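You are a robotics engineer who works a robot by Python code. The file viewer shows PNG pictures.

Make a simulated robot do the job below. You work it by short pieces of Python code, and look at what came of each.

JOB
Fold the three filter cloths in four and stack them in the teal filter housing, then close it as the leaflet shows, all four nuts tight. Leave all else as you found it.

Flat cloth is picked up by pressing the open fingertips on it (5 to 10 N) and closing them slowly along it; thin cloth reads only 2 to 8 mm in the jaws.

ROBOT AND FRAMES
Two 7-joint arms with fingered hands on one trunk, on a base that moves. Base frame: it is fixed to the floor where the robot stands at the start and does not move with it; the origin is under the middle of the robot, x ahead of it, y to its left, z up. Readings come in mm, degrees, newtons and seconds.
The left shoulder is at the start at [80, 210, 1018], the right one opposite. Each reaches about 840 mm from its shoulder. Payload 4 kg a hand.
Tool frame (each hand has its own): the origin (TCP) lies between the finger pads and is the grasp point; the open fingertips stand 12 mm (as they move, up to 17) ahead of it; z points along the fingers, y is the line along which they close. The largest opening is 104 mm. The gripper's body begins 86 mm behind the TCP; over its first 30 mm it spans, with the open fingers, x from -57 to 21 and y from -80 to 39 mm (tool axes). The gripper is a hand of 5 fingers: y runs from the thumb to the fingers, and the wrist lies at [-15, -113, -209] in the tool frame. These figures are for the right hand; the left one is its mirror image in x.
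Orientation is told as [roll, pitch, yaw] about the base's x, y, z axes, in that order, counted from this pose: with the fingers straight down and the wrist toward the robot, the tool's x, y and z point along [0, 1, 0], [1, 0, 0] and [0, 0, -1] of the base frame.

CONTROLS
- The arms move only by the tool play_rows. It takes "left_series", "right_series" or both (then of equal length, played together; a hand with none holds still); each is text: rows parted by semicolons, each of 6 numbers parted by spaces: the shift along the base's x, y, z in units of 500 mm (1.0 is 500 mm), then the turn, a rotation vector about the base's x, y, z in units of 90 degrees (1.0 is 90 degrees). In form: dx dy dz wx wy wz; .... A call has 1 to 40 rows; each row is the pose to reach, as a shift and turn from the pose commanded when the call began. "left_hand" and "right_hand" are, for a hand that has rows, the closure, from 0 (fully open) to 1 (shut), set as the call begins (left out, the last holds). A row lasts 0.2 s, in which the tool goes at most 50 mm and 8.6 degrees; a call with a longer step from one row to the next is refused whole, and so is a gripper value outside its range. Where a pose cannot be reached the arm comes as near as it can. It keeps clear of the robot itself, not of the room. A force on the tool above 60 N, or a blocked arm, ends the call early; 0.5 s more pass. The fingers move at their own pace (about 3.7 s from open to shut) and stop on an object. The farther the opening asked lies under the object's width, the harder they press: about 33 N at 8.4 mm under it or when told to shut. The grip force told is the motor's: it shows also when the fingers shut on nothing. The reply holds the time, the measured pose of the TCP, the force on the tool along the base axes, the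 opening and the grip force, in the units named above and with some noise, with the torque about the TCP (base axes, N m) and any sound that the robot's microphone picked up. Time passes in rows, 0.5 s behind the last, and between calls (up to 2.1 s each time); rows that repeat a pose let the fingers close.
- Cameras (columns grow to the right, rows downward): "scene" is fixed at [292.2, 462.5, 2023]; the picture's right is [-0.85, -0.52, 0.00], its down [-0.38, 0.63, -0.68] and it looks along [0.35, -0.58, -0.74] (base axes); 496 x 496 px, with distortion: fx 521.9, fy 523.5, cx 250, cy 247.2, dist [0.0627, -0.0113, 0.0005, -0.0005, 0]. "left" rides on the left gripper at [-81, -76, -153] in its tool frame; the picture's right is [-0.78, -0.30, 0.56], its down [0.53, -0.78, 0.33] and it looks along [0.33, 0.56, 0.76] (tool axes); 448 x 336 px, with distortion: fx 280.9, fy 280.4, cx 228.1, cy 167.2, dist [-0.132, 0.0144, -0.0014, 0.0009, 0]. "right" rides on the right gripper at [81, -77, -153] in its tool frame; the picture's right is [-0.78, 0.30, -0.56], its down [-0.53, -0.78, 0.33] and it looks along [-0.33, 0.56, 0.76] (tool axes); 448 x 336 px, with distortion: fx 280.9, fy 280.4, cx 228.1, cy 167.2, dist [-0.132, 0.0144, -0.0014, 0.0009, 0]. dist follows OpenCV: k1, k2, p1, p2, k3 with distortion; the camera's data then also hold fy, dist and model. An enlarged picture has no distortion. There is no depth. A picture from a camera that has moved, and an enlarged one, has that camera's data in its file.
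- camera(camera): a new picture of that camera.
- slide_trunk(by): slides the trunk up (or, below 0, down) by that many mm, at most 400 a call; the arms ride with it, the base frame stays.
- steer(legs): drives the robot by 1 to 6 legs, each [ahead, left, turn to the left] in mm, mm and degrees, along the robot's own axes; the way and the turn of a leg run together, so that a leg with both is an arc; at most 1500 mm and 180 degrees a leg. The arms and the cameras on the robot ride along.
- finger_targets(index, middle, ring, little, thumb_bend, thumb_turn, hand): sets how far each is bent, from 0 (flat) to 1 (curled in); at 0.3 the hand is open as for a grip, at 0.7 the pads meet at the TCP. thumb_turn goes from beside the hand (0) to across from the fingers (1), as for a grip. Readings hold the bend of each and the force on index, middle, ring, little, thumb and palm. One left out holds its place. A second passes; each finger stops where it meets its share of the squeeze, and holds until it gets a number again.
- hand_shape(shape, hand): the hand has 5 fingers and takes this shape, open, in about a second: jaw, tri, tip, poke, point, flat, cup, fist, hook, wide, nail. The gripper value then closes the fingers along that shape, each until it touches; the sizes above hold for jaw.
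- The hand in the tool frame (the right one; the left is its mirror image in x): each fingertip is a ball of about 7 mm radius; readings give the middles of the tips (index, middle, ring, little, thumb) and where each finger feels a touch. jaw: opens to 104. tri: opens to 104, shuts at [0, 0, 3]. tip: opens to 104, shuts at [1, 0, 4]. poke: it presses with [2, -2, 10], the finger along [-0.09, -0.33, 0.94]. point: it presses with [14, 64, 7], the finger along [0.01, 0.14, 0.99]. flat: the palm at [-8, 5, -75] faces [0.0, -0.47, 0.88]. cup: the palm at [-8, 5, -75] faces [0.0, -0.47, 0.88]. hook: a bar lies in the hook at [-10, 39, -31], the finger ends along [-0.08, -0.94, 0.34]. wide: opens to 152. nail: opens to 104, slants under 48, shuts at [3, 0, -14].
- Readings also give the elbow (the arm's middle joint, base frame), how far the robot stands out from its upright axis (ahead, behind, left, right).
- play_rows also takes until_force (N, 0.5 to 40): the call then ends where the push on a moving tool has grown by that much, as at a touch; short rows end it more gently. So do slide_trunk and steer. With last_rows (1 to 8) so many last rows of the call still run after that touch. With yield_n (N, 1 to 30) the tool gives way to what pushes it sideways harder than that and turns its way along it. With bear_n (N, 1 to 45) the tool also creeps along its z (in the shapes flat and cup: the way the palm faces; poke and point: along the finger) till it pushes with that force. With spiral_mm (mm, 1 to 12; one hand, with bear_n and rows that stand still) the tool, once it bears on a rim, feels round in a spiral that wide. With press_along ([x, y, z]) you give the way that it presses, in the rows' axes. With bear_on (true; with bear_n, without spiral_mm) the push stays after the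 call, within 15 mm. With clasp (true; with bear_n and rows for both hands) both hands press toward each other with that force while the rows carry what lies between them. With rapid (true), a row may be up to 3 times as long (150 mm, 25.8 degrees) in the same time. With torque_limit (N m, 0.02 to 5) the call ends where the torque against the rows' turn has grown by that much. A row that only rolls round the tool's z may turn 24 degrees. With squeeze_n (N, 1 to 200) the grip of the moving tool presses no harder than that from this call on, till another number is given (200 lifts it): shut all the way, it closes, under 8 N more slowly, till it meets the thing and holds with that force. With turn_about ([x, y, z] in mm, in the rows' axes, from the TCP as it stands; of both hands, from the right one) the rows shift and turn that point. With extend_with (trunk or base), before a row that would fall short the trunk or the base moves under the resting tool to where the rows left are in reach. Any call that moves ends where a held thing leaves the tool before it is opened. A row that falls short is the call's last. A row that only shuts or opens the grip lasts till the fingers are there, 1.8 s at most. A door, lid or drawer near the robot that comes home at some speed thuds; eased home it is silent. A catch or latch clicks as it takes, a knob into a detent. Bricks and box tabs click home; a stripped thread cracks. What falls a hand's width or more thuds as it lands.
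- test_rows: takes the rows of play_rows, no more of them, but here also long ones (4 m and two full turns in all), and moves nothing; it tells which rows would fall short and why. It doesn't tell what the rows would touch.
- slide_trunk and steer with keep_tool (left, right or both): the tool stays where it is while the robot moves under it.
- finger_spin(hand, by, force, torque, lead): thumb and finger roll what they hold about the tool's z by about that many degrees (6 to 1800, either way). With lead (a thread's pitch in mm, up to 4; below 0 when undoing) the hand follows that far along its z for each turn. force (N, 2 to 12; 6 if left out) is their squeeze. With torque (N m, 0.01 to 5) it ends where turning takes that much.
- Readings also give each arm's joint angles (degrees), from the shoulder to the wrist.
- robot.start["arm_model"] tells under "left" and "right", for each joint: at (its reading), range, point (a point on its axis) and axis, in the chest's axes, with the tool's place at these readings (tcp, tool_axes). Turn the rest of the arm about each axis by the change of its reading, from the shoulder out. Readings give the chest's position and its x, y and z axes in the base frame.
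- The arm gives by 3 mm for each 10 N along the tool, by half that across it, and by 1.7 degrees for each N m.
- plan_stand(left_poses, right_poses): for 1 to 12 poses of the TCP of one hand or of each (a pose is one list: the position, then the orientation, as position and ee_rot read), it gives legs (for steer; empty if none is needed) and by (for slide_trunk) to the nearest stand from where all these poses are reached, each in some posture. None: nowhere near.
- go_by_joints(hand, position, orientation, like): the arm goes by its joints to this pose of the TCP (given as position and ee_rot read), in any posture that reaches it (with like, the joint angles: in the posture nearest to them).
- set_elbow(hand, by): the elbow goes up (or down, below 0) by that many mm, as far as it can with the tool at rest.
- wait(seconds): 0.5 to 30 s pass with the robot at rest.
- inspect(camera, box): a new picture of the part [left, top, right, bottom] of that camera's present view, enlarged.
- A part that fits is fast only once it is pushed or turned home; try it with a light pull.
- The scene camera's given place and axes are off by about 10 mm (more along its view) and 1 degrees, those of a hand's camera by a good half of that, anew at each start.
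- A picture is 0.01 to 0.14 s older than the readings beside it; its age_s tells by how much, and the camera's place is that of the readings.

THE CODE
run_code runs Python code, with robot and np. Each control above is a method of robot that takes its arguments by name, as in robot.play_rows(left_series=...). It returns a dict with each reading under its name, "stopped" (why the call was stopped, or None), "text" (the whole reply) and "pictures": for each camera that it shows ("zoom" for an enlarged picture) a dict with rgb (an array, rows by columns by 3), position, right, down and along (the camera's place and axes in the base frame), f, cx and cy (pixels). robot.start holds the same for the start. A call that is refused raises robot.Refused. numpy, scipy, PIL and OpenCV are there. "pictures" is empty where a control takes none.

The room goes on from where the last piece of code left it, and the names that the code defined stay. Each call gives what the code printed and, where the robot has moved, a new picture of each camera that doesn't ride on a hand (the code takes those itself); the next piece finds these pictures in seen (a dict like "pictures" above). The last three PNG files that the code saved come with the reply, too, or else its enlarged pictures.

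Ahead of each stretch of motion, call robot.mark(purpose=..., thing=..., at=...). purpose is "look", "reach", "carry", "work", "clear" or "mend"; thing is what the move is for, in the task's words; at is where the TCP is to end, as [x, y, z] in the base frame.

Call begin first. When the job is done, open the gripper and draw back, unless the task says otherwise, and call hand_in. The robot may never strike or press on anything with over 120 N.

Request:
begin()

```text
The code runs in /workdir/runs/start0.
time_s: 0.0
left_position: [428.0, -20.1, 1051.5]
left_ee_rot: [0.1, 0.0, 0.2]
left_force: [0.0, 0.0, 0.0]
left_ft_torque: [0.0, 0.0, 0.0]
left_gripper_width: 103.6
left_grasp_force: 0.1
left_shape: jaw
left_bend: [0.3, 0.3, 0.3, 0.3, 0.3, 0.97]
left_finger forces: [0.0, 0.0, 0.0, 0.0, 0.1, 0.1]
left_fingertips: [[-6.4, 58.6, 3.5], [11.2, 58.3, 4.4], [28.3, 60.2, -0.5], [43.2, 57.7, -18.5], [-0.4, -58.4, 1.7]]
left_joint angles: [-67.8, 89.6, 28.7, 89.3, -74.9, -115.3, -10.4]
left_elbow: [184.0, -71.0, 998.0]
right_position: [367.5, -413.1, 985.8]
right_ee_rot: [0.1, 0.1, -0.1]
right_force: [0.0, 0.0, 0.0]
right_ft_torque: [0.0, 0.0, 0.0]
right_gripper_width: 103.6
right_grasp_force: 0.1
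right_shape: jaw
right_bend: [0.3, 0.3, 0.3, 0.3, 0.3, 0.97]
right_finger forces: [0.1, 0.1, 0.0, 0.1, 0.0, 0.0]
right_fingertips: [[5.7, 56.9, 2.6], [-10.7, 58.8, 4.1], [-28.6, 59.2, 0.7], [-43.6, 56.9, -18.8], [0.2, -59.1, 1.9]]
right_joint angles: [79.5, 77.2, -29.6, 106.1, 78.9, -115.3, 10.8]
right_elbow: [123.0, -496.0, 934.0]
trunk travel left (down, up): [-393.0, 447.0]
robot x, y, heading: [1.6, 1.5, 0.2]
stands out: [500.0, 270.0, 290.0, 560.0]
chest position: [1.9, -2.1, 1017.6]
chest axes: [[1.0, 0.0, -0.0018], [0.0, 1.0, 0.002], [0.0018, -0.002, 1.0]]
at 0 s; pictures: scene
```

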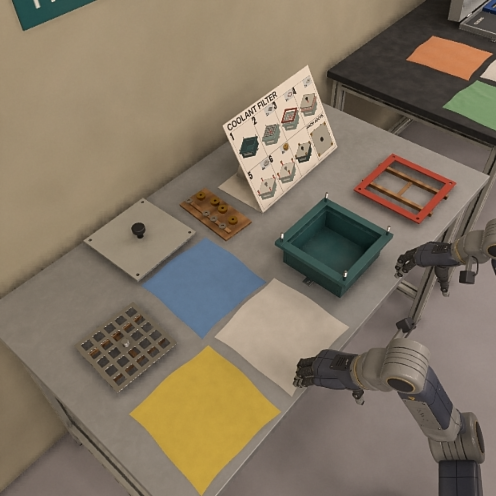

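```python
from PIL import Image
import cv2
print(robot.start.keys())
r=robot.inspect(camera="scene", box=[215,55,350,215])
print(r['text'])
def save(p,name):
    Image.fromarray(p['rgb']).save(name)
z=r['pictures']['zoom']; print({k:v for k,v in z.items() if k!='rgb'}, z['rgb'].shape)
save(z,'leaf.png')
r=robot.inspect(camera="scene", box=[170,175,260,255]); save(r['pictures']['zoom'],'nuts.png')
r=robot.inspect(camera="scene", box=[265,180,405,310]); save(r['pictures']['zoom'],'hous.png')
```

```text
dict_keys(['stopped', 'text', 'time_s', 'left_position', 'left_ee_rot', 'left_force', 'left_ft_torque', 'left_gripper_width', 'left_grasp_force', 'left_shape', 'left_bend', 'left_finger forces', 'left_fingertips', 'left_joint angles', 'left_elbow', 'right_position', 'right_ee_rot', 'right_force', 'right_ft_torque', 'right_gripper_width', 'right_grasp_force', 'right_shape', 'right_bend', 'right_finger forces', 'right_fingertips', 'right_joint angles', 'right_elbow', 'trunk travel left (down, up)', 'robot x, y, heading', 'stands out', 'chest position', 'chest axes', 'pictures', 'arm_model'])
3.14 times; it has an f, cx and cy of its own
{'position': array([ 292.2,  462.5, 2023. ]), 'right': array([-0.853 , -0.5219,  0.    ]), 'down': array([-0.3844,  0.6282, -0.6764]), 'along': array([ 0.353 , -0.577 , -0.7365]), 'f': 1636.5, 'cx': 146.3, 'cy': 596.2, 'age_s': 0.029} (496, 496, 3)
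at 0 s; pictures: leaf.png, nuts.png, hous.png
```

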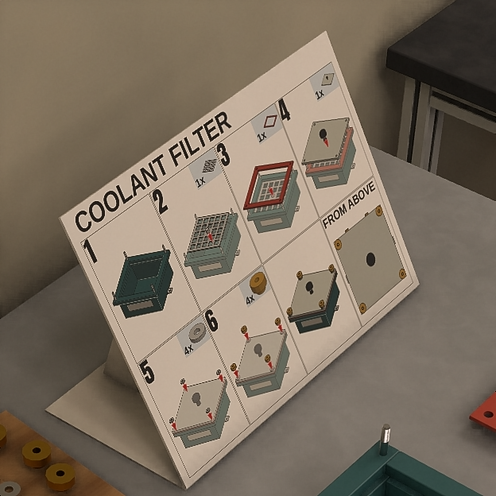

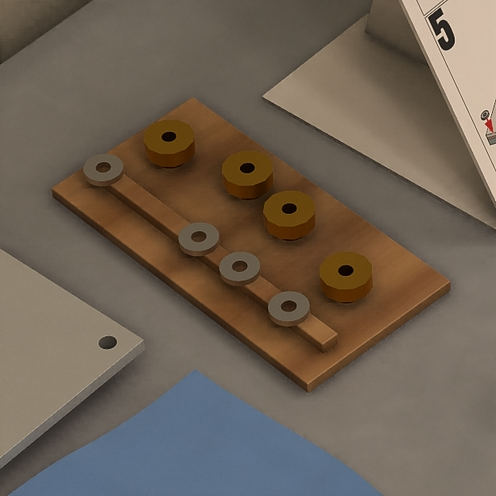

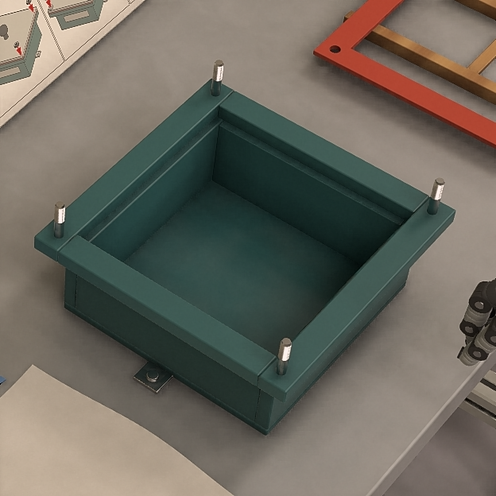

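```python
r=robot.inspect(camera="scene", box=[222,95,292,175]); save(r['pictures']['zoom'],'a.png')
r=robot.inspect(camera="scene", box=[270,70,340,150]); save(r['pictures']['zoom'],'b.png')
r=robot.inspect(camera="scene", box=[260,120,345,205]); save(r['pictures']['zoom'],'c.png')
```

```text
at 0 s; pictures: a.png, b.png, c.png
```

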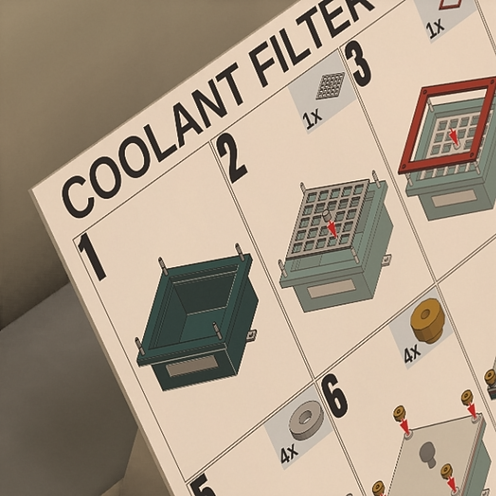

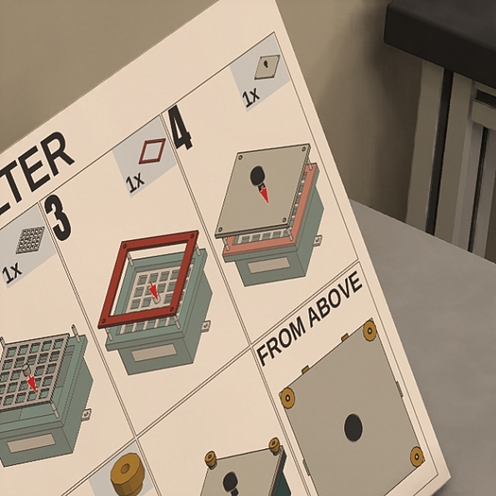

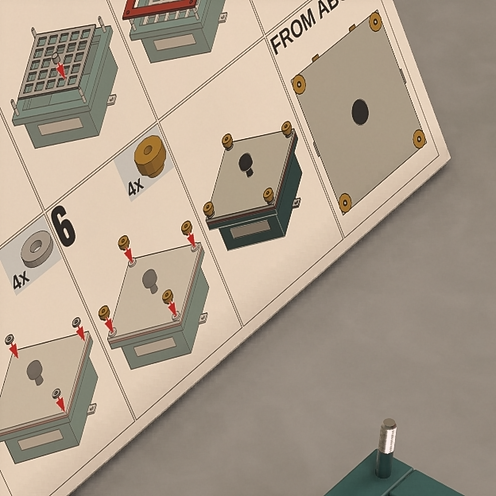

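```python
r=robot.inspect(camera="scene", box=[348,135,462,245]); save(r['pictures']['zoom'],'a.png')
r=robot.inspect(camera="scene", box=[70,295,185,400]); save(r['pictures']['zoom'],'b.png')
r=robot.inspect(camera="scene", box=[78,185,200,295]); save(r['pictures']['zoom'],'c.png')
```

```text
at 0 s; pictures: a.png, b.png, c.png
```

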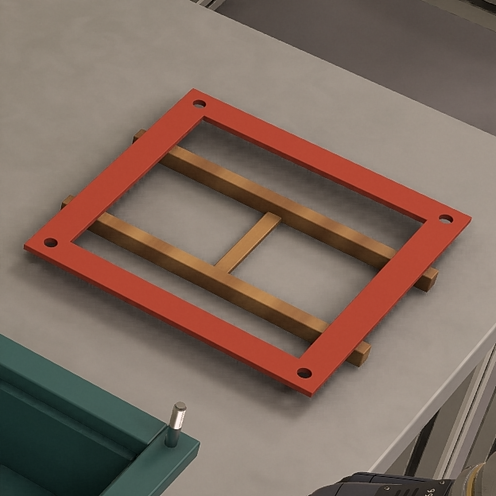

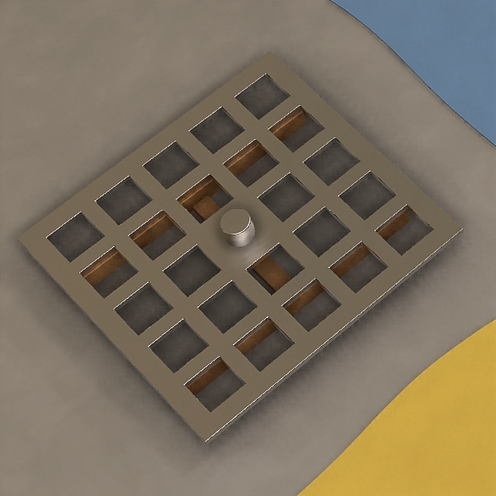

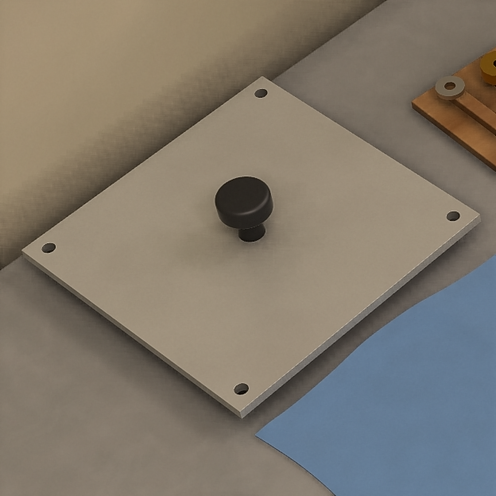

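```python
for c in ['left','right']:
    r=robot.camera(camera=c); p=r['pictures'][c]; print({k:v for k,v in p.items() if k!='rgb'})
    Image.fromarray(p['rgb']).resize((896,672),Image.LANCZOS).save(c+'.png')
print(robot.start['arm_model'])
print({k:v for k,v in robot.start['pictures']['scene'].items() if k!='rgb'})
```

```text
{'position': array([ 352. , -100.1, 1203.9]), 'right': array([-0.2927, -0.7758, -0.559 ]), 'down': array([-0.7787,  0.5326, -0.3315]), 'along': array([ 0.5549,  0.3383, -0.76  ]), 'f': 280.9, 'cx': 228.1, 'cy': 167.2, 'fy': 280.4, 'dist': array([-0.132 ,  0.0144, -0.0014,  0.0009,  0.    ]), 'model': 'radial', 'age_s': 0.02}
{'position': array([ 291. , -332.1, 1138.1]), 'right': array([ 0.295 , -0.7778,  0.555 ]), 'down': array([-0.7777, -0.5329, -0.3335]), 'along': array([ 0.5552, -0.3333, -0.7621]), 'f': 280.9, 'cx': 228.1, 'cy': 167.2, 'fy': 280.4, 'dist': array([-0.132 ,  0.0144, -0.0014,  0.0009,  0.    ]), 'model': 'radial', 'age_s': 0.038}
{'left': {'at': [-67.84, 89.6, 28.71, 89.32, -74.87, -115.26, -10.38], 'range': [[-107.0, 107.0], [-66.0, 124.0], [-147.0, 147.0], [2.0, 147.0], [-164.0, 164.0], [-115.0, 115.0], [-172.0, 172.0]], 'point': [[78.0, 212.2, 69.8], [78.1, 212.1, -0.2], [112.1, 128.7, -0.6], [182.4, -69.3, -19.1], [218.2, -34.8, 65.4], [310.0, -0.9, 244.4], [352.3, -0.8, 188.7]], 'axis': [[-0.0018, 0.002, 1.0], [-0.9261, -0.3772, -0.0009], [-0.3772, 0.9261, 0.0045], [-0.8119, -0.333, 0.4796], [-0.4501, -0.1663, -0.8774], [0.1471, -0.9829, 0.1108], [-0.6045, -0.0007, 0.7966]], 'slides': [False, False, False, False, False, False, False], 'tcp': [424.2, -15.9, 35.6], 'tool_axes': [[-0.0037, 1.0, -0.0019], [1.0, 0.0037, 0.0033], [0.0033, -0.0019, -1.0]]}, 'right': {'at': [79.51, 77.16, -29.62, 106.08, 78.9, -115.29, 10.83], 'range':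 [[-107.0, 107.0], [-66.0, 124.0], [-147.0, 147.0], [2.0, 147.0], [-164.0, 164.0], [-115.0, 115.0], [-172.0, 172.0]], 'point': [[78.0, -207.8, 70.7], [78.1, -207.9, 0.7], [94.2, -294.3, -19.1], [121.1, -493.7, -82.3], [158.0, -458.3, 1.3], [249.8, -423.4, 180.2], [292.1, -423.6, 124.4]], 'axis': [[0.0018, -0.002, -1.0], [-0.9833, -0.1821, -0.0014], [0.178, -0.9591, -0.22], [-0.8357, -0.2654, 0.4808], [0.45, 0.1711, 0.8765], [0.1481, -0.9822, 0.1157], [0.604, -0.0028, -0.797]], 'slides': [False, False, False, False, False, False, False], 'tcp': [363.9, -409.1, -28.8], 'tool_axes': [[0.0016, 1.0, -0.0023], [1.0, -0.0016, 0.0028], [0.0028, -0.0023, -1.0]]}}
{'position': array([ 292.2,  462.5, 2023. ]), 'right': array([-0.853 , -0.5219,  0.    ]), 'down': array([-0.3844,  0.6282, -0.6764]), 'along': array([ 0.353 , -0.577 , -0.7365]), 'f': 521.9, 'cx': 250.0, 'cy': 247.2, 'fy': 523.5, 'dist': array([ 0.0627, -0.0113,  0.0005, -0.0005,  0.    ]), 'model': 'radial', 'age_s': 0.029}
at 0 s; pictures: left.png, right.png
```

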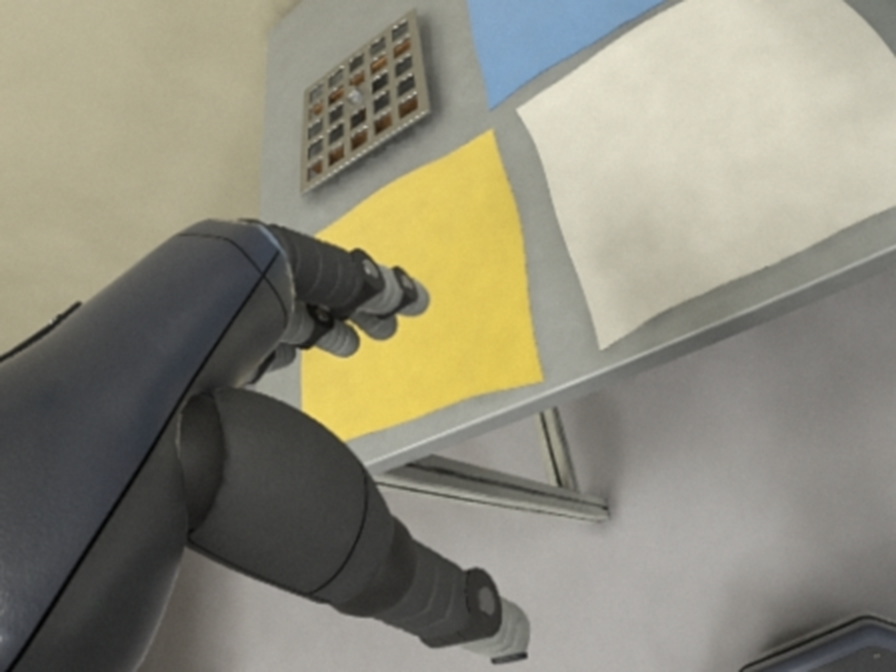

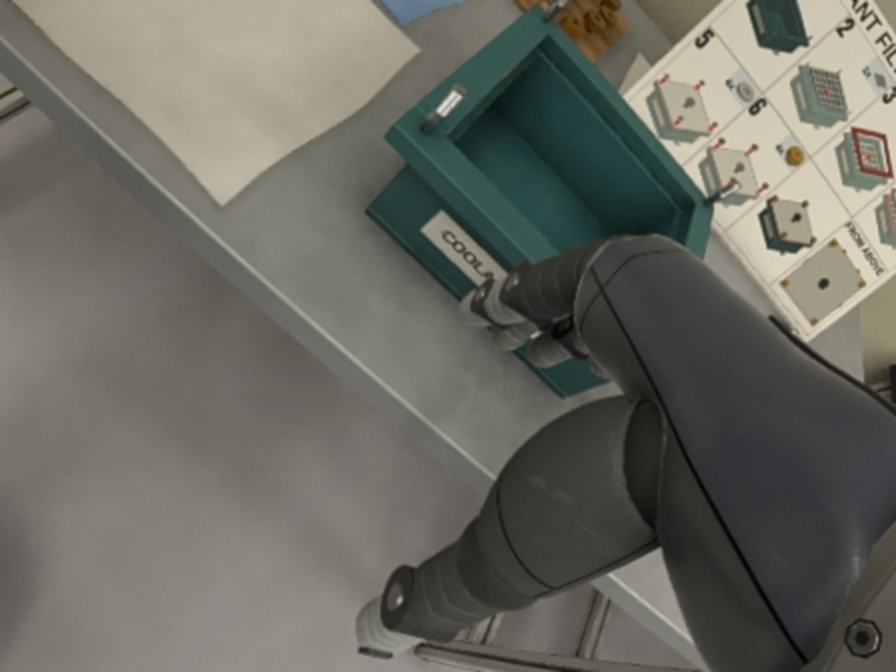

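```python
import pickle, os
from scipy.spatial.transform import Rotation as Rot
def Kd(p):
    K=np.array([[p['f'],0,p['cx']],[0,p.get('fy',p['f']),p['cy']],[0,0,1.]])
    d=np.array(p.get('dist',np.zeros(5)),float)
    return K,d
def Rm(p):
    R=np.array([p['right'],p['down'],p['along']],float).T
    u,s,vt=np.linalg.svd(R); return u@vt
def ray(p,uv):
    K,d=Kd(p)
    n=cv2.undistortPointsIter(np.array([[uv]],float),K,d,None,None,(cv2.TERM_CRITERIA_COUNT|cv2.TERM_CRITERIA_EPS,50,1e-9))[0,0]
    v=Rm(p)@np.array([n[0],n[1],1.]); return np.array(p['position'],float),v/np.linalg.norm(v)
def onz(p,uv,z):
    o,v=ray(p,uv); return o+v*(z-o[2])/v[2]
def proj(p,X):
    K,d=Kd(p); X=np.atleast_2d(np.array(X,float))
    c=(X-np.array(p['position']))@Rm(p)
    return cv2.projectPoints(c.reshape(-1,1,3),np.zeros(3),np.zeros(3),K,d)[0].reshape(-1,2)
def tri(*obs):
    A=np.zeros((3,3));b=np.zeros(3);rs=[]
    for p,uv in obs:
        o,v=ray(p,uv);M=np.eye(3)-np.outer(v,v);A+=M;b+=M@o;rs.append((o,M))
    X=np.linalg.solve(A,b); return X.round(1),[round(float(np.linalg.norm(M@(X-o))),1) for o,M in rs]
def cam(c): return robot.camera(camera=c)['pictures'][c]
def zoom(c,box): return robot.inspect(camera=c,box=[int(b) for b in box])['pictures']['zoom']
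S0=cam('scene');L0=cam('left');R0=cam('right')
Image.fromarray(S0['rgb']).resize((1488,1488),Image.LANCZOS).save('s.png')
print(tri((S0,(293,394)),(L0,(301.5,174.5))))
print(tri((S0,(215,337)),(L0,(258,55))))
print(tri((S0,(280,411)),(L0,(271,190))))
print(tri((S0,(208,346)),(L0,(246,64))))
print(tri((S0,(349,327)),(R0,(111.5,102.5))))
print(tri((S0,(275,279)),(R0,(210,24.5))))
```

```text
(array([494. , -58.3, 931.9]), [6.1, 6.1])
(array([733.8, -93.6, 905.9]), [13.9, 13.9])
(array([503.3, -15.3, 918. ]), [4.9, 4.9])
(array([736.7, -67.4, 902.4]), [11.6, 11.6])
(array([ 460.9, -304.1,  901.4]), [11.4, 11.4])
(array([ 704. , -344.3,  882.2]), [18.4, 18.4])
at 0 s; pictures: s.png
```

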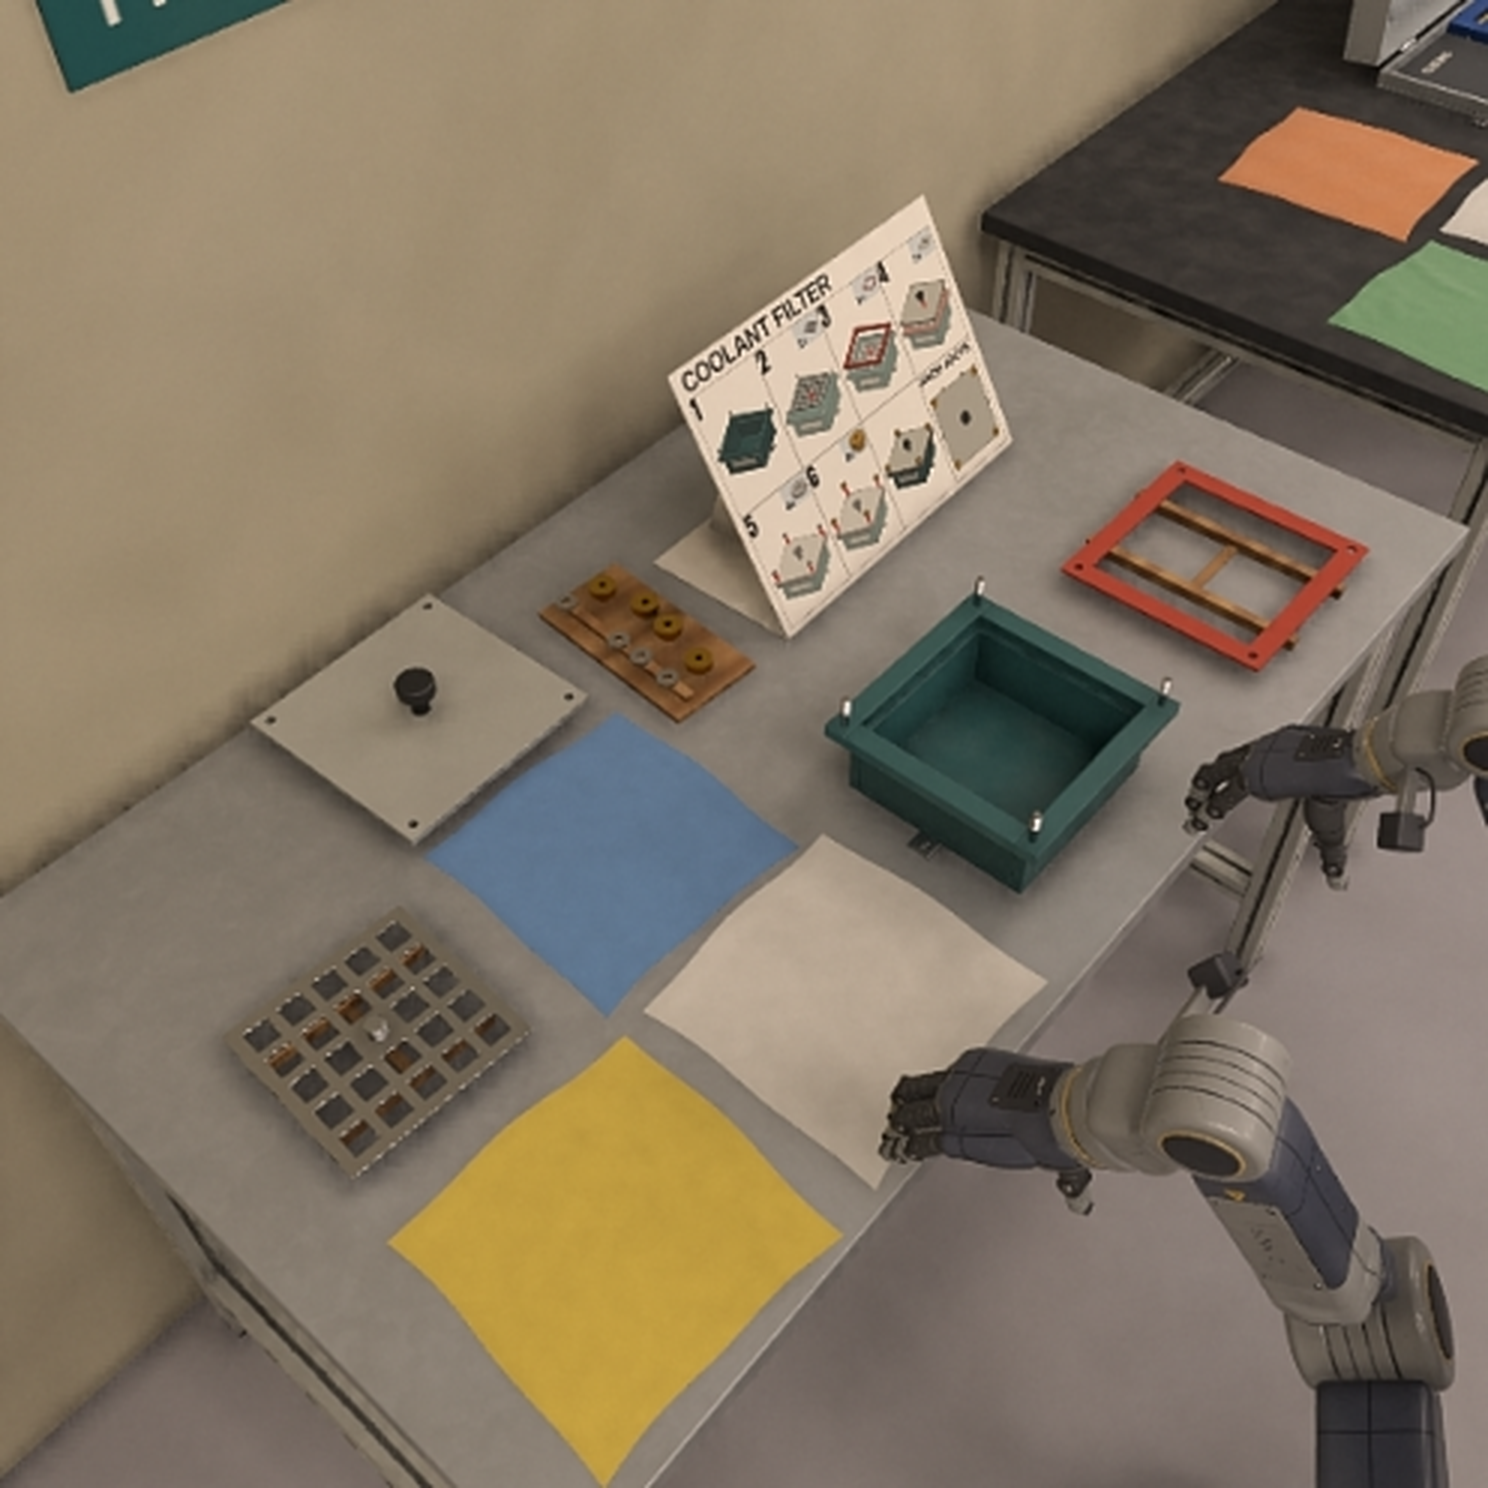

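```python
save(zoom('scene',[360,0,496,136]),'a.png')
ZL=zoom('scene',[285,335,385,420]);save(ZL,'b.png')
ZR=zoom('scene',[388,225,478,305]);save(ZR,'c.png')
def R_of(rot):
    B=np.array([[0,1,0],[1,0,0],[0,0,-1.]]).T
    return Rot.from_euler('xyz',rot,degrees=True).as_matrix()@B
def tips(st,h):
    return np.array(st[h+'_position'])+np.array(st[h+'_fingertips'])@R_of(st[h+'_ee_rot']).T
st=robot.start
print(tips(st,'left'),proj(ZL,tips(st,'left')))
print(tips(st,'right'),proj(ZR,tips(st,'right')))
print(proj(L0,tips(st,'left'))*2,proj(R0,tips(st,'right'))*2)
```

```text
[[ 486.6219618   -26.28929048 1047.98883523]
 [ 486.26052277   -8.68890092 1047.11955438]
 [ 488.100851      8.40904904 1052.04939203]
 [ 485.54896527   23.26879322 1070.07537001]
 [ 369.60174169  -20.70088396 1049.79930446]] [[ 4.37064095e+01  2.80753963e+02]
 [ 2.38794162e+01  3.15852056e+02]
 [ 2.13358551e-01  3.41239751e+02]
 [-1.01028919e+01  3.52839257e+02]
 [ 2.99882640e+02  4.31276644e+02]]
[[ 424.40526247 -407.49478066  983.11064709]
 [ 426.27396997 -423.89542418  981.5787122 ]
 [ 426.64859664 -441.80201215  984.94676238]
 [ 424.35635246 -456.83204538 1004.42453735]
 [ 308.39721938 -412.79352995  984.00350376]] [[-10.41686507 385.39205706]
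 [ -1.47171243 361.30128317]
 [ 13.76075323 329.97466046]
 [ 39.24522775 282.84141707]
 [246.32471286 485.97175087]]
[[431.73607448 298.85371974]
 [399.82923855 324.68765614]
 [360.05549098 339.64483746]
 [302.97569737 349.83082772]
 [524.54237778 613.8392767 ]] [[487.13540549 303.74746999]
 [517.12614061 324.22308486]
 [554.96886287 344.25786469]
 [615.14905354 353.06641754]
 [394.50188952 617.30270042]]
at 0 s; pictures: a.png, b.png, c.png
```

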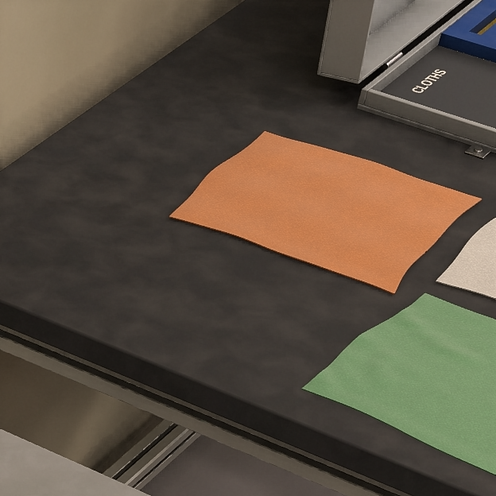

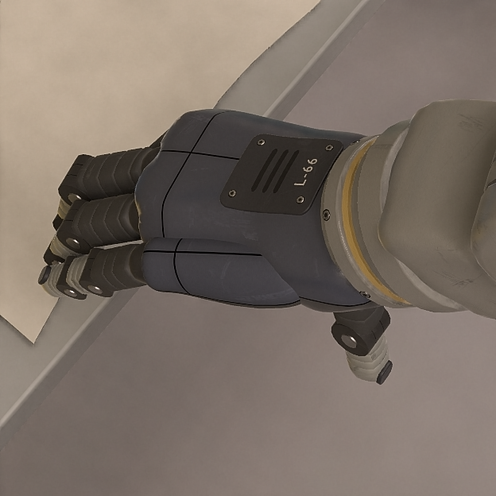

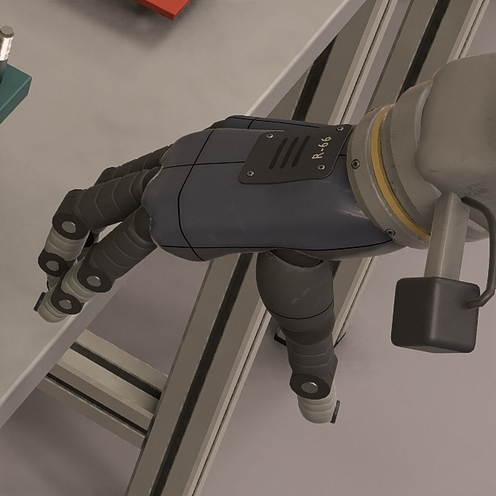

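```python
from PIL import ImageDraw
def zat(c,uv,half=None):
    W,H=(496,496) if c=='scene' else (448,336)
    hw,hh=W/12,H/12
    if half: hw=half; hh=half*H/W
    x0=int(round(min(max(uv[0]-hw,0),W-2*hw))); y0=int(round(min(max(uv[1]-hh,0),H-2*hh)))
    return zoom(c,[x0,y0,min(W,x0+int(np.ceil(2*hw))),min(H,y0+int(np.ceil(2*hh)))])
def xfer(p,uv,z):
    o,v=ray(p,uv); return proj(z,np.array(z['position'])+v*1000)[0]
PEND={}
def montage(c,p,pts,name,r=40,s=3,cols=5):
    tiles=[]
    for n,uv in pts.items():
        z=zat(c,uv); q=xfer(p,uv,z); qi=np.round(q).astype(int)
        im=Image.fromarray(z['rgb']).crop((qi[0]-r,qi[1]-r,qi[0]+r,qi[1]+r)).resize((2*r*s,2*r*s),Image.BICUBIC)
        d=ImageDraw.Draw(im); d.text((3,3),n,fill=(255,0,255))
        PEND[(c,n)]=[z,qi-r,len(tiles),r,s,cols]
        tiles.append(im)
    rows=(len(tiles)+cols-1)//cols
    M=Image.new('RGB',(cols*2*r*s,rows*2*r*s))
    for i,t in enumerate(tiles): M.paste(t,((i%cols)*2*r*s,(i//cols)*2*r*s))
    M.save(name)
def pick(c,n,xy):
    z,o,i,r,s,cols=PEND[(c,n)]
    x=xy[0]-(i%cols)*2*r*s; y=xy[1]-(i//cols)*2*r*s
    return z,(o[0]+(x+.5)/s-.5,o[1]+(y+.5)/s-.5)
sp=dict(w_nl=(876,1189),w_fl=(645,1011),w_fr=(823,835),w_nr=(1047,982),y_nr=(842,1237),y_fr=(626,1036),y_fl=(388,1242),y_nl=(605,1484),
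 b_nl=(608,1017),b_nr=(798,846),b_fr=(615,712),b_fl=(426,857),g_nl=(354,1177),g_nr=(529,1033),g_fr=(400,907),g_fl=(226,1042),
 s_nl=(1037,815),s_fl=(847,701),s_fr=(980,580),s_nr=(1167,680),h_nl=(1030,858),hb_nl=(1021,893),lf_bl=(790,637),lf_br=(1013,441),tL=(1078,1200))
sp={k:((v[0]-1)/3,(v[1]-1)/3) for k,v in sp.items()}
montage('scene',S0,sp,'a.png')
lp=dict(w_nl=(603,349),w_fl=(516,110),y_nr=(542,380),y_fr=(492,128),b_nl=(490,109),g_nl=(303,193),g_nr=(430,115),g_fr=(415,10),g_fl=(305,88),tL=(505,630),iL=(412,298))
montage('left',L0,{k:(v[0]/2,v[1]/2) for k,v in lp.items()},'b.png',r=48,s=3,cols=4)
rp=dict(w_nr=(222,205),w_fr=(420,49),b_nr=(403,25),s_nl=(458,92),s_fr=(735,185),h_nl=(392,126),hb_nl=(366,211),lf_br=(808,339),tR=(380,625),iR=(480,305))
montage('right',R0,{k:(v[0]/2,v[1]/2) for k,v in rp.items()},'c.png',r=48,s=3,cols=4)
```

```text
at 0 s; pictures: a.png, b.png, c.png
```

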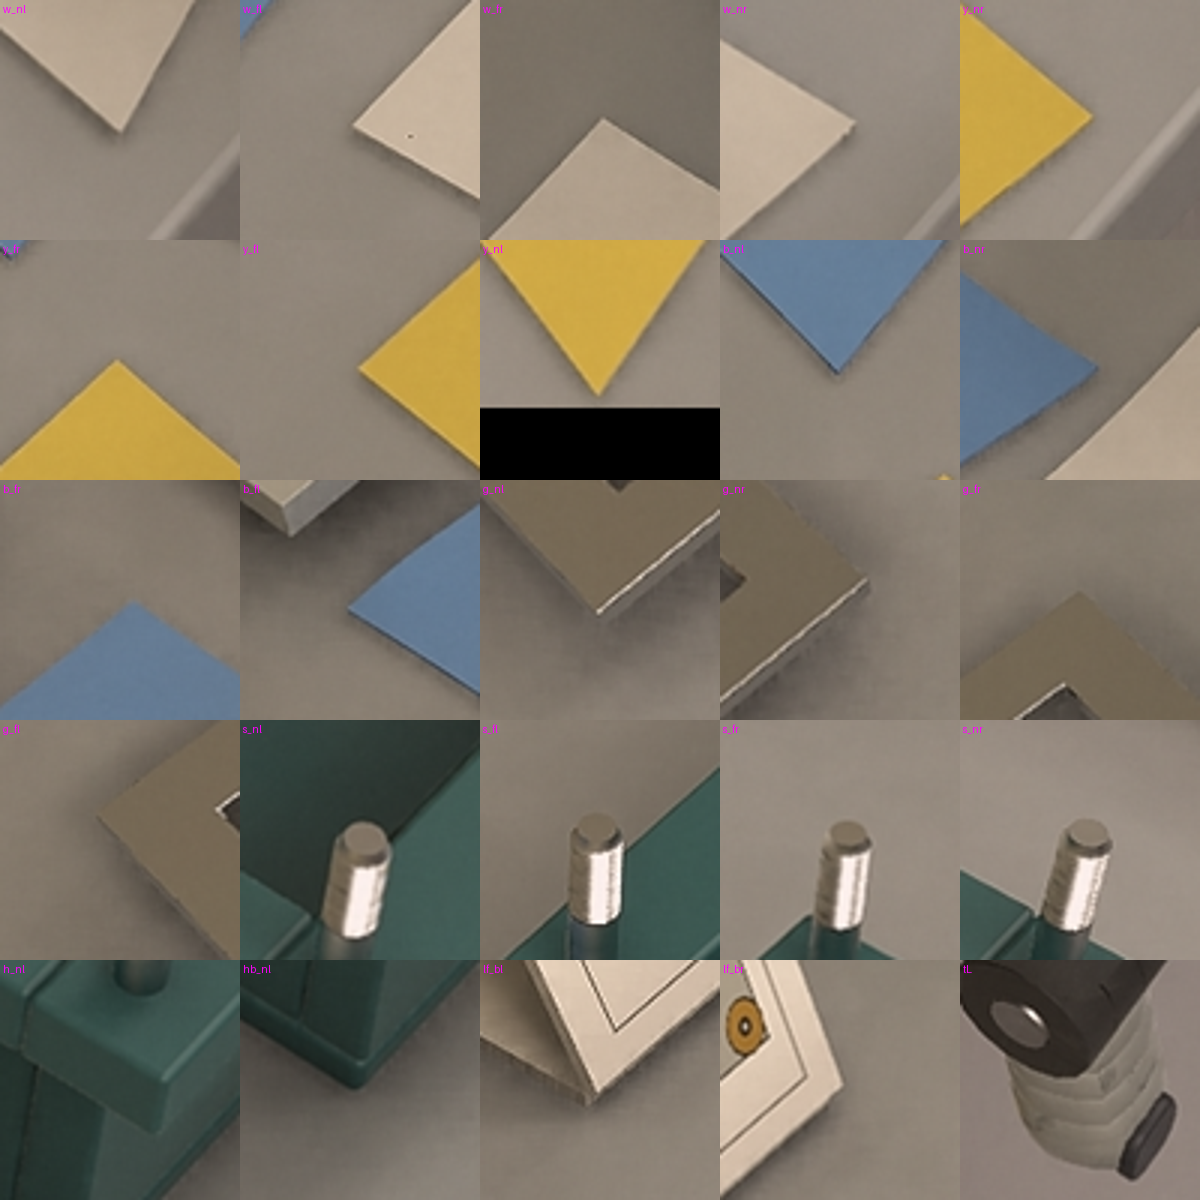

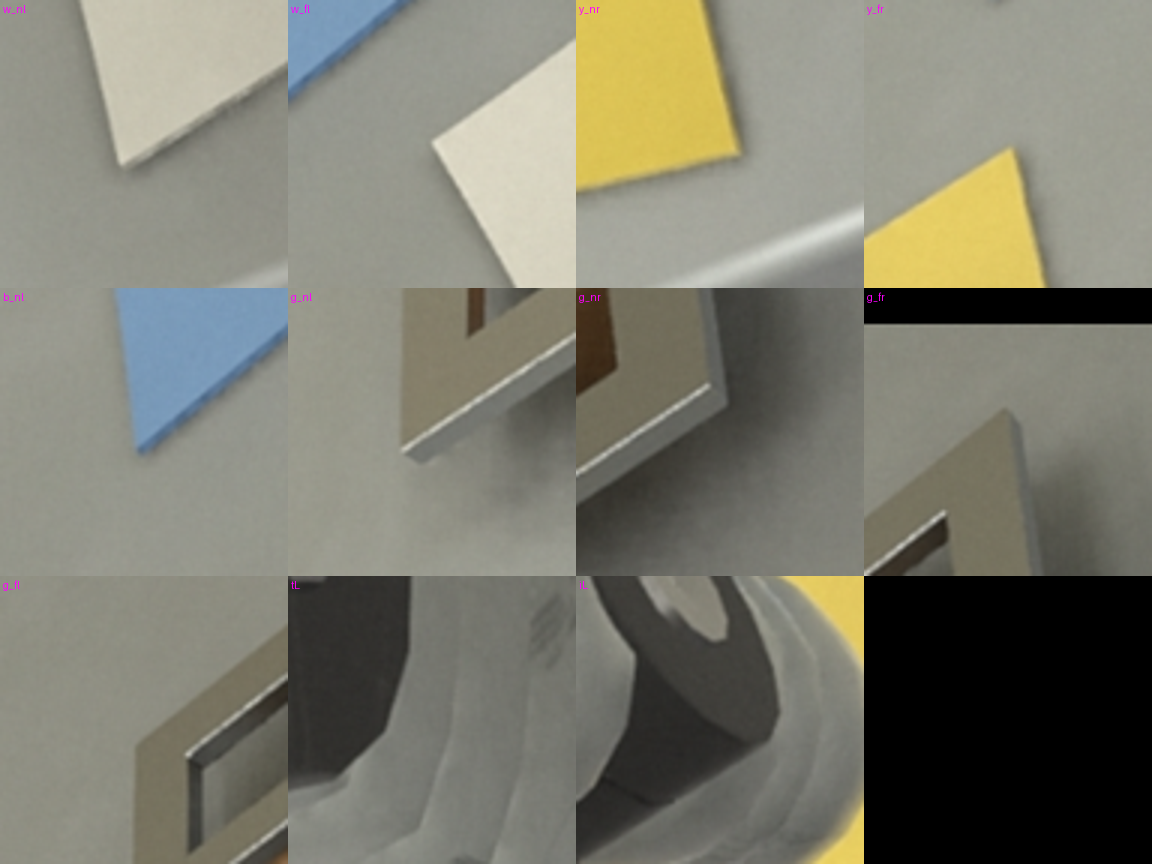

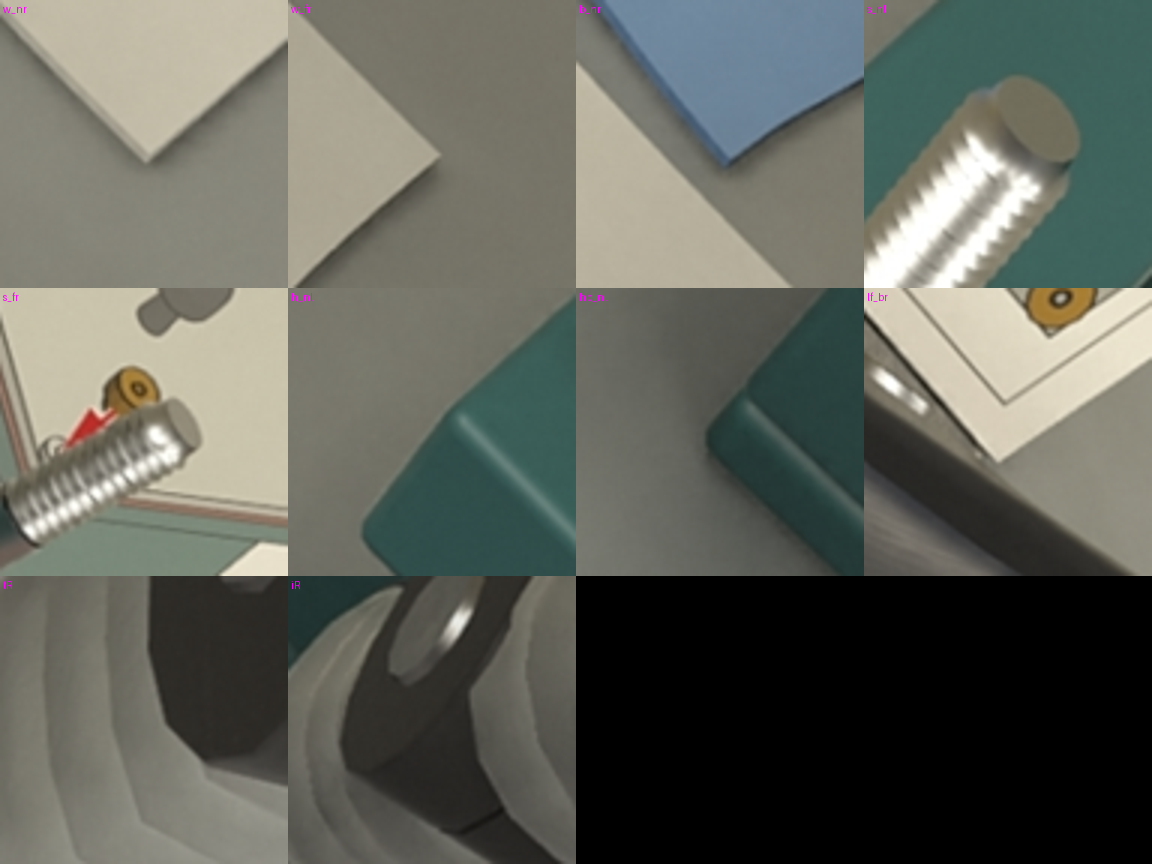

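```python
from scipy.optimize import least_squares
OBS=[]  # (cam, pic, uv, name, sigma_mm)
def slim(p): return {k:v for k,v in p.items() if k!='rgb'}
def add(c,d,sig=0.5):
    for n,xy in d.items():
        z,uv=pick(c,n,xy); OBS.append((c,slim(z),uv,n,sig))
add('scene',dict(w_nl=(121,132),w_fl=(353,125),w_fr=(603,117),w_nr=(857,123),y_nr=(1093,117),y_fr=(117,359),y_fl=(359,368),y_nl=(598,397),b_nl=(837,371),b_nr=(1099,368),
 b_fr=(134,601),b_fl=(347,607),g_nl=(598,612),g_nr=(867,578),g_fr=(1080,590),g_fl=(96,817),s_nl=(365,839),s_fl=(597,830),s_fr=(848,836),s_nr=(1087,835),h_nl=(165,1081),lf_br=(845,1086),lf_bl=(597,1096)))
add('left',dict(w_nl=(120,165),w_fl=(431,143),y_nr=(741,153),y_fr=(1014,147),b_nl=(137,450),g_nl=(401,452),g_nr=(710,384),g_fr=(1007,407),g_fl=(136,745)))
add('right',dict(w_nr=(150,158),w_fr=(441,155),b_nr=(729,160),s_nl=(1037,119),s_fr=(181,423),h_nl=(457,411),lf_br=(998,461)))
KNOWN={}
tl=tips(st,'left');tr=tips(st,'right')
KNOWN['tL']=(tl[4],1.5);KNOWN['tR']=(tr[4],1.5);KNOWN['iR']=(tr[0],1.5);KNOWN['iL']=(tl[0],1.5)
OBS+= [('scene',slim(ZL),(370,366),'tL',1.5),('scene',slim(ZR),(318,408),'tR',1.5),('scene',slim(ZR),(52,307),'iR',1.5),
       ('left',slim(L0),(506/2,632/2),'tL',2.5),('right',slim(R0),(380/2,630/2),'tR',2.5),('left',slim(L0),(410/2,300/2),'iL',3),('right',slim(R0),(480/2,308/2),'iR',3)]
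PLANES={'cloth':[n for n in sp if n[:2] in('w_','y_','b_')],'stud':['s_nl','s_fl','s_fr','s_nr'],'grid':['g_nl','g_nr','g_fr','g_fl']}
ZK={}
CAL={c:np.zeros(6) for c in ['scene','left','right']}
def cor(c,p,d=None):
    d=CAL[c] if d is None else d
    R=Rm(p); q=dict(p); R2=R@Rot.from_rotvec(np.radians(d[3:])).as_matrix()
    q['position']=np.array(p['position'])+R@d[:3]; q['right'],q['down'],q['along']=R2.T
    return q
LM={}
def bundle(verbose=True):
    names=sorted({o[3] for o in OBS})
    pre=[]
    for c,p,uv,n,s in OBS:
        o,v=ray(p,uv); R=Rm(p); pre.append((c,o,R,R.T@v,names.index(n),s))
    X0=[]
    for n in names:
        if n in LM: X0.append(LM[n])
        elif n in KNOWN: X0.append(KNOWN[n][0])
        else:
            ob=[o for o in OBS if o[3]==n][0]; X0.append(onz(cor(ob[0],ob[1]),ob[2],900))
    cs=['scene','left','right']; pl=list(PLANES)
    x0=np.concatenate([np.concatenate([CAL[c] for c in cs]),np.full(len(pl),900.),np.ravel(X0)])
    def f(x,det=False):
        D={c:x[6*i:6*i+6] for i,c in enumerate(cs)}; zs=x[18:18+len(pl)]; X=x[18+len(pl):].reshape(-1,3)
        RR={c:Rot.from_rotvec(np.radians(D[c][3:])).as_matrix() for c in cs}
        r=[];dd=[]
        for c,o,R,v,i,s in pre:
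            q=RR[c].T@(R.T@(X[i]-o)-D[c][:3]); e=(q-v*q[2]/v[2])[:2]*v[2]
            r+=list(e/s); dd.append((c,names[i],e.round(1)))
        for n,(P,s) in KNOWN.items():
            if n in names: r+=list((X[names.index(n)]-P)/s)
        for j,k in enumerate(pl):
            for n in PLANES[k]:
                if n in names: r.append((X[names.index(n),2]-zs[j])/(0.7 if k=='cloth' else 0.3))
            if k in ZK: r.append((zs[j]-ZK[k][0])/ZK[k][1])
        r+=list(D['scene']/np.array([10,10,15,1,1,1]))
        for c in cs[1:]: r+=list(D[c]/np.array([5,5,7,.6,.6,.6]))
        r+=list((X[:,2]-900)/500)
        return dd if det else np.array(r)
    sol=least_squares(f,x0,loss='soft_l1',f_scale=2.5,x_scale='jac')
    x=sol.x
    for i,c in enumerate(cs): CAL[c]=x[6*i:6*i+6]
    for n,X in zip(names,x[18+len(pl):].reshape(-1,3)): LM[n]=X
    sd=np.sqrt(np.diag(np.linalg.pinv(sol.jac.T@sol.jac)))
    if verbose:
        for i,c in enumerate(cs): print(c,CAL[c].round(2),sd[6*i:6*i+6].round(2))
        print(dict(zip(pl,x[18:18+len(pl)].round(1))),sd[18:18+len(pl)].round(1),sol.cost)
        print([d for d in f(x,True) if np.abs(d[2]).max()>0.8])
bundle()
for n in LM: print(n,LM[n].round(1))
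```

```text
scene [-5.89  2.73  3.45 -1.18 -0.88  0.83] [6.13 6.66 7.72 0.3  0.27 0.26]
left [ 5.59 -3.08  4.48 -0.22  0.31  0.25] [2.08 1.73 2.34 0.27 0.23 0.22]
right [ 2.13 -2.44 -1.92  0.22  0.45 -0.14] [1.64 2.17 2.65 0.26 0.22 0.31]
{'cloth': np.float64(853.2), 'stud': np.float64(976.1), 'grid': np.float64(869.6)} [3.3 2.7 3.5] 5.7144487354425175
[('right', 'tR', array([ 0.3, -0.9])), ('left', 'iL', array([1. , 1.3])), ('right', 'iR', array([-0.9,  1. ]))]
b_fl [1043.1 -121.1  853.2]
b_fr [ 992.  -364.8  853.2]
b_nl [796.2 -67.  853.2]
b_nr [ 745.8 -310.9  853.3]
g_fl [1057.8  119.3  869.6]
g_fr [1017.1  -60.7  869.6]
g_nl [878.  160.1 869.6]
g_nr [837.1 -19.6 869.6]
h_nl [ 532.2 -345.   940.9]
iL [ 486.9  -26.3 1048.3]
iR [ 425.2 -407.4  983.3]
lf_bl [ 870.2 -500.9  900. ]
lf_br [ 830.5 -953.   857. ]
s_fl [ 747.9 -395.5  976.1]
s_fr [ 712.4 -600.   976.1]
s_nl [ 543.1 -360.5  976.1]
s_nr [ 508.  -564.5  976.1]
tL [ 368.8  -20.6 1049.7]
tR [ 307.6 -412.6  983.8]
w_fl [773.  -88.1 853.4]
w_fr [ 735.4 -334.6  853.2]
w_nl [524.2 -47.5 853.3]
w_nr [ 486.3 -293.6  853.1]
y_fl [828.1 182.3 853.2]
y_fr [773.4 -61.  853.1]
y_nl [582.4 240.6 853.2]
y_nr [527.6  -2.7 853. ]
at 0 s; pictures: none, as the robot has not moved
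```

```python
def ortho(p,z,x0,x1,y0,y1,res=1.0,grid=50,name=None,c='scene',marks=()):
    q=cor(c,p)
    xs=np.arange(x1,x0,-res); ys=np.arange(y1,y0,-res)
    X,Y=np.meshgrid(xs,ys,indexing='ij')
    P=np.stack([X,Y,np.full_like(X,z)],-1).reshape(-1,3).astype(float)
    K,d=Kd(q); cc=(P-q['position'])@Rm(q); a=cc[:,0]/cc[:,2]; b=cc[:,1]/cc[:,2]; r2=a*a+b*b
    k=1+d[0]*r2+d[1]*r2*r2
    u=K[0,0]*(a*k+2*d[2]*a*b+d[3]*(r2+2*a*a))+K[0,2]; v=K[1,1]*(b*k+d[2]*(r2+2*b*b)+2*d[3]*a*b)+K[1,2]
    u[(cc[:,2]<=0)|(r2>2)]=-10
    im=cv2.remap(p['rgb'],u.reshape(X.shape).astype(np.float32),v.reshape(X.shape).astype(np.float32),cv2.INTER_CUBIC)
    if name:
        I=Image.fromarray(im); dr=ImageDraw.Draw(I,'RGBA')
        if grid:
            for gx in np.arange(np.ceil(x0/grid)*grid,x1,grid):
                dr.line([(0,(x1-gx)/res),(I.width,(x1-gx)/res)],fill=(0,255,255,60)); dr.text((2,(x1-gx)/res),'%d'%gx,fill=(255,0,255))
            for gy in np.arange(np.ceil(y0/grid)*grid,y1,grid):
                dr.line([((y1-gy)/res,0),((y1-gy)/res,I.height)],fill=(0,255,255,60)); dr.text(((y1-gy)/res,2),'%d'%gy,fill=(255,0,255))
        for m in marks:
            px,py=(y1-m[1])/res,(x1-m[0])/res; dr.ellipse([px-3,py-3,px+3,py+3],outline=(255,0,0))
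        I.save(name)
    return im
ortho(S0,852,350,1400,-1200,450,res=1.1,grid=100,name='a.png')
sp2=dict(l_nl=(413,824),l_nr=(569,696),l_fr=(427,606),l_fl=(271,720),l_knob=(415,686),g_knob=(377,1025),k_nl=(1253,656),k_nr=(1352,548),k_fr=(1181,469),k_fl=(1078,567),
 n1=(699,657),n2=(668,623),n3=(645,600),n4=(602,583),w1=(667,678),w2=(640,657),w3=(619,640),w4=(566,602),in_fl=(862,725),in_fr=(986,616),in_nr=(1150,703),in_nl=(1024,836),h_fl=(826,727),h_nr=(1179,704),flo=(975,676))
montage('scene',S0,{k:((v[0]-1)/3,(v[1]-1)/3) for k,v in sp2.items()},'b.png')
```

```text
at 0 s; pictures: a.png, b.png
```

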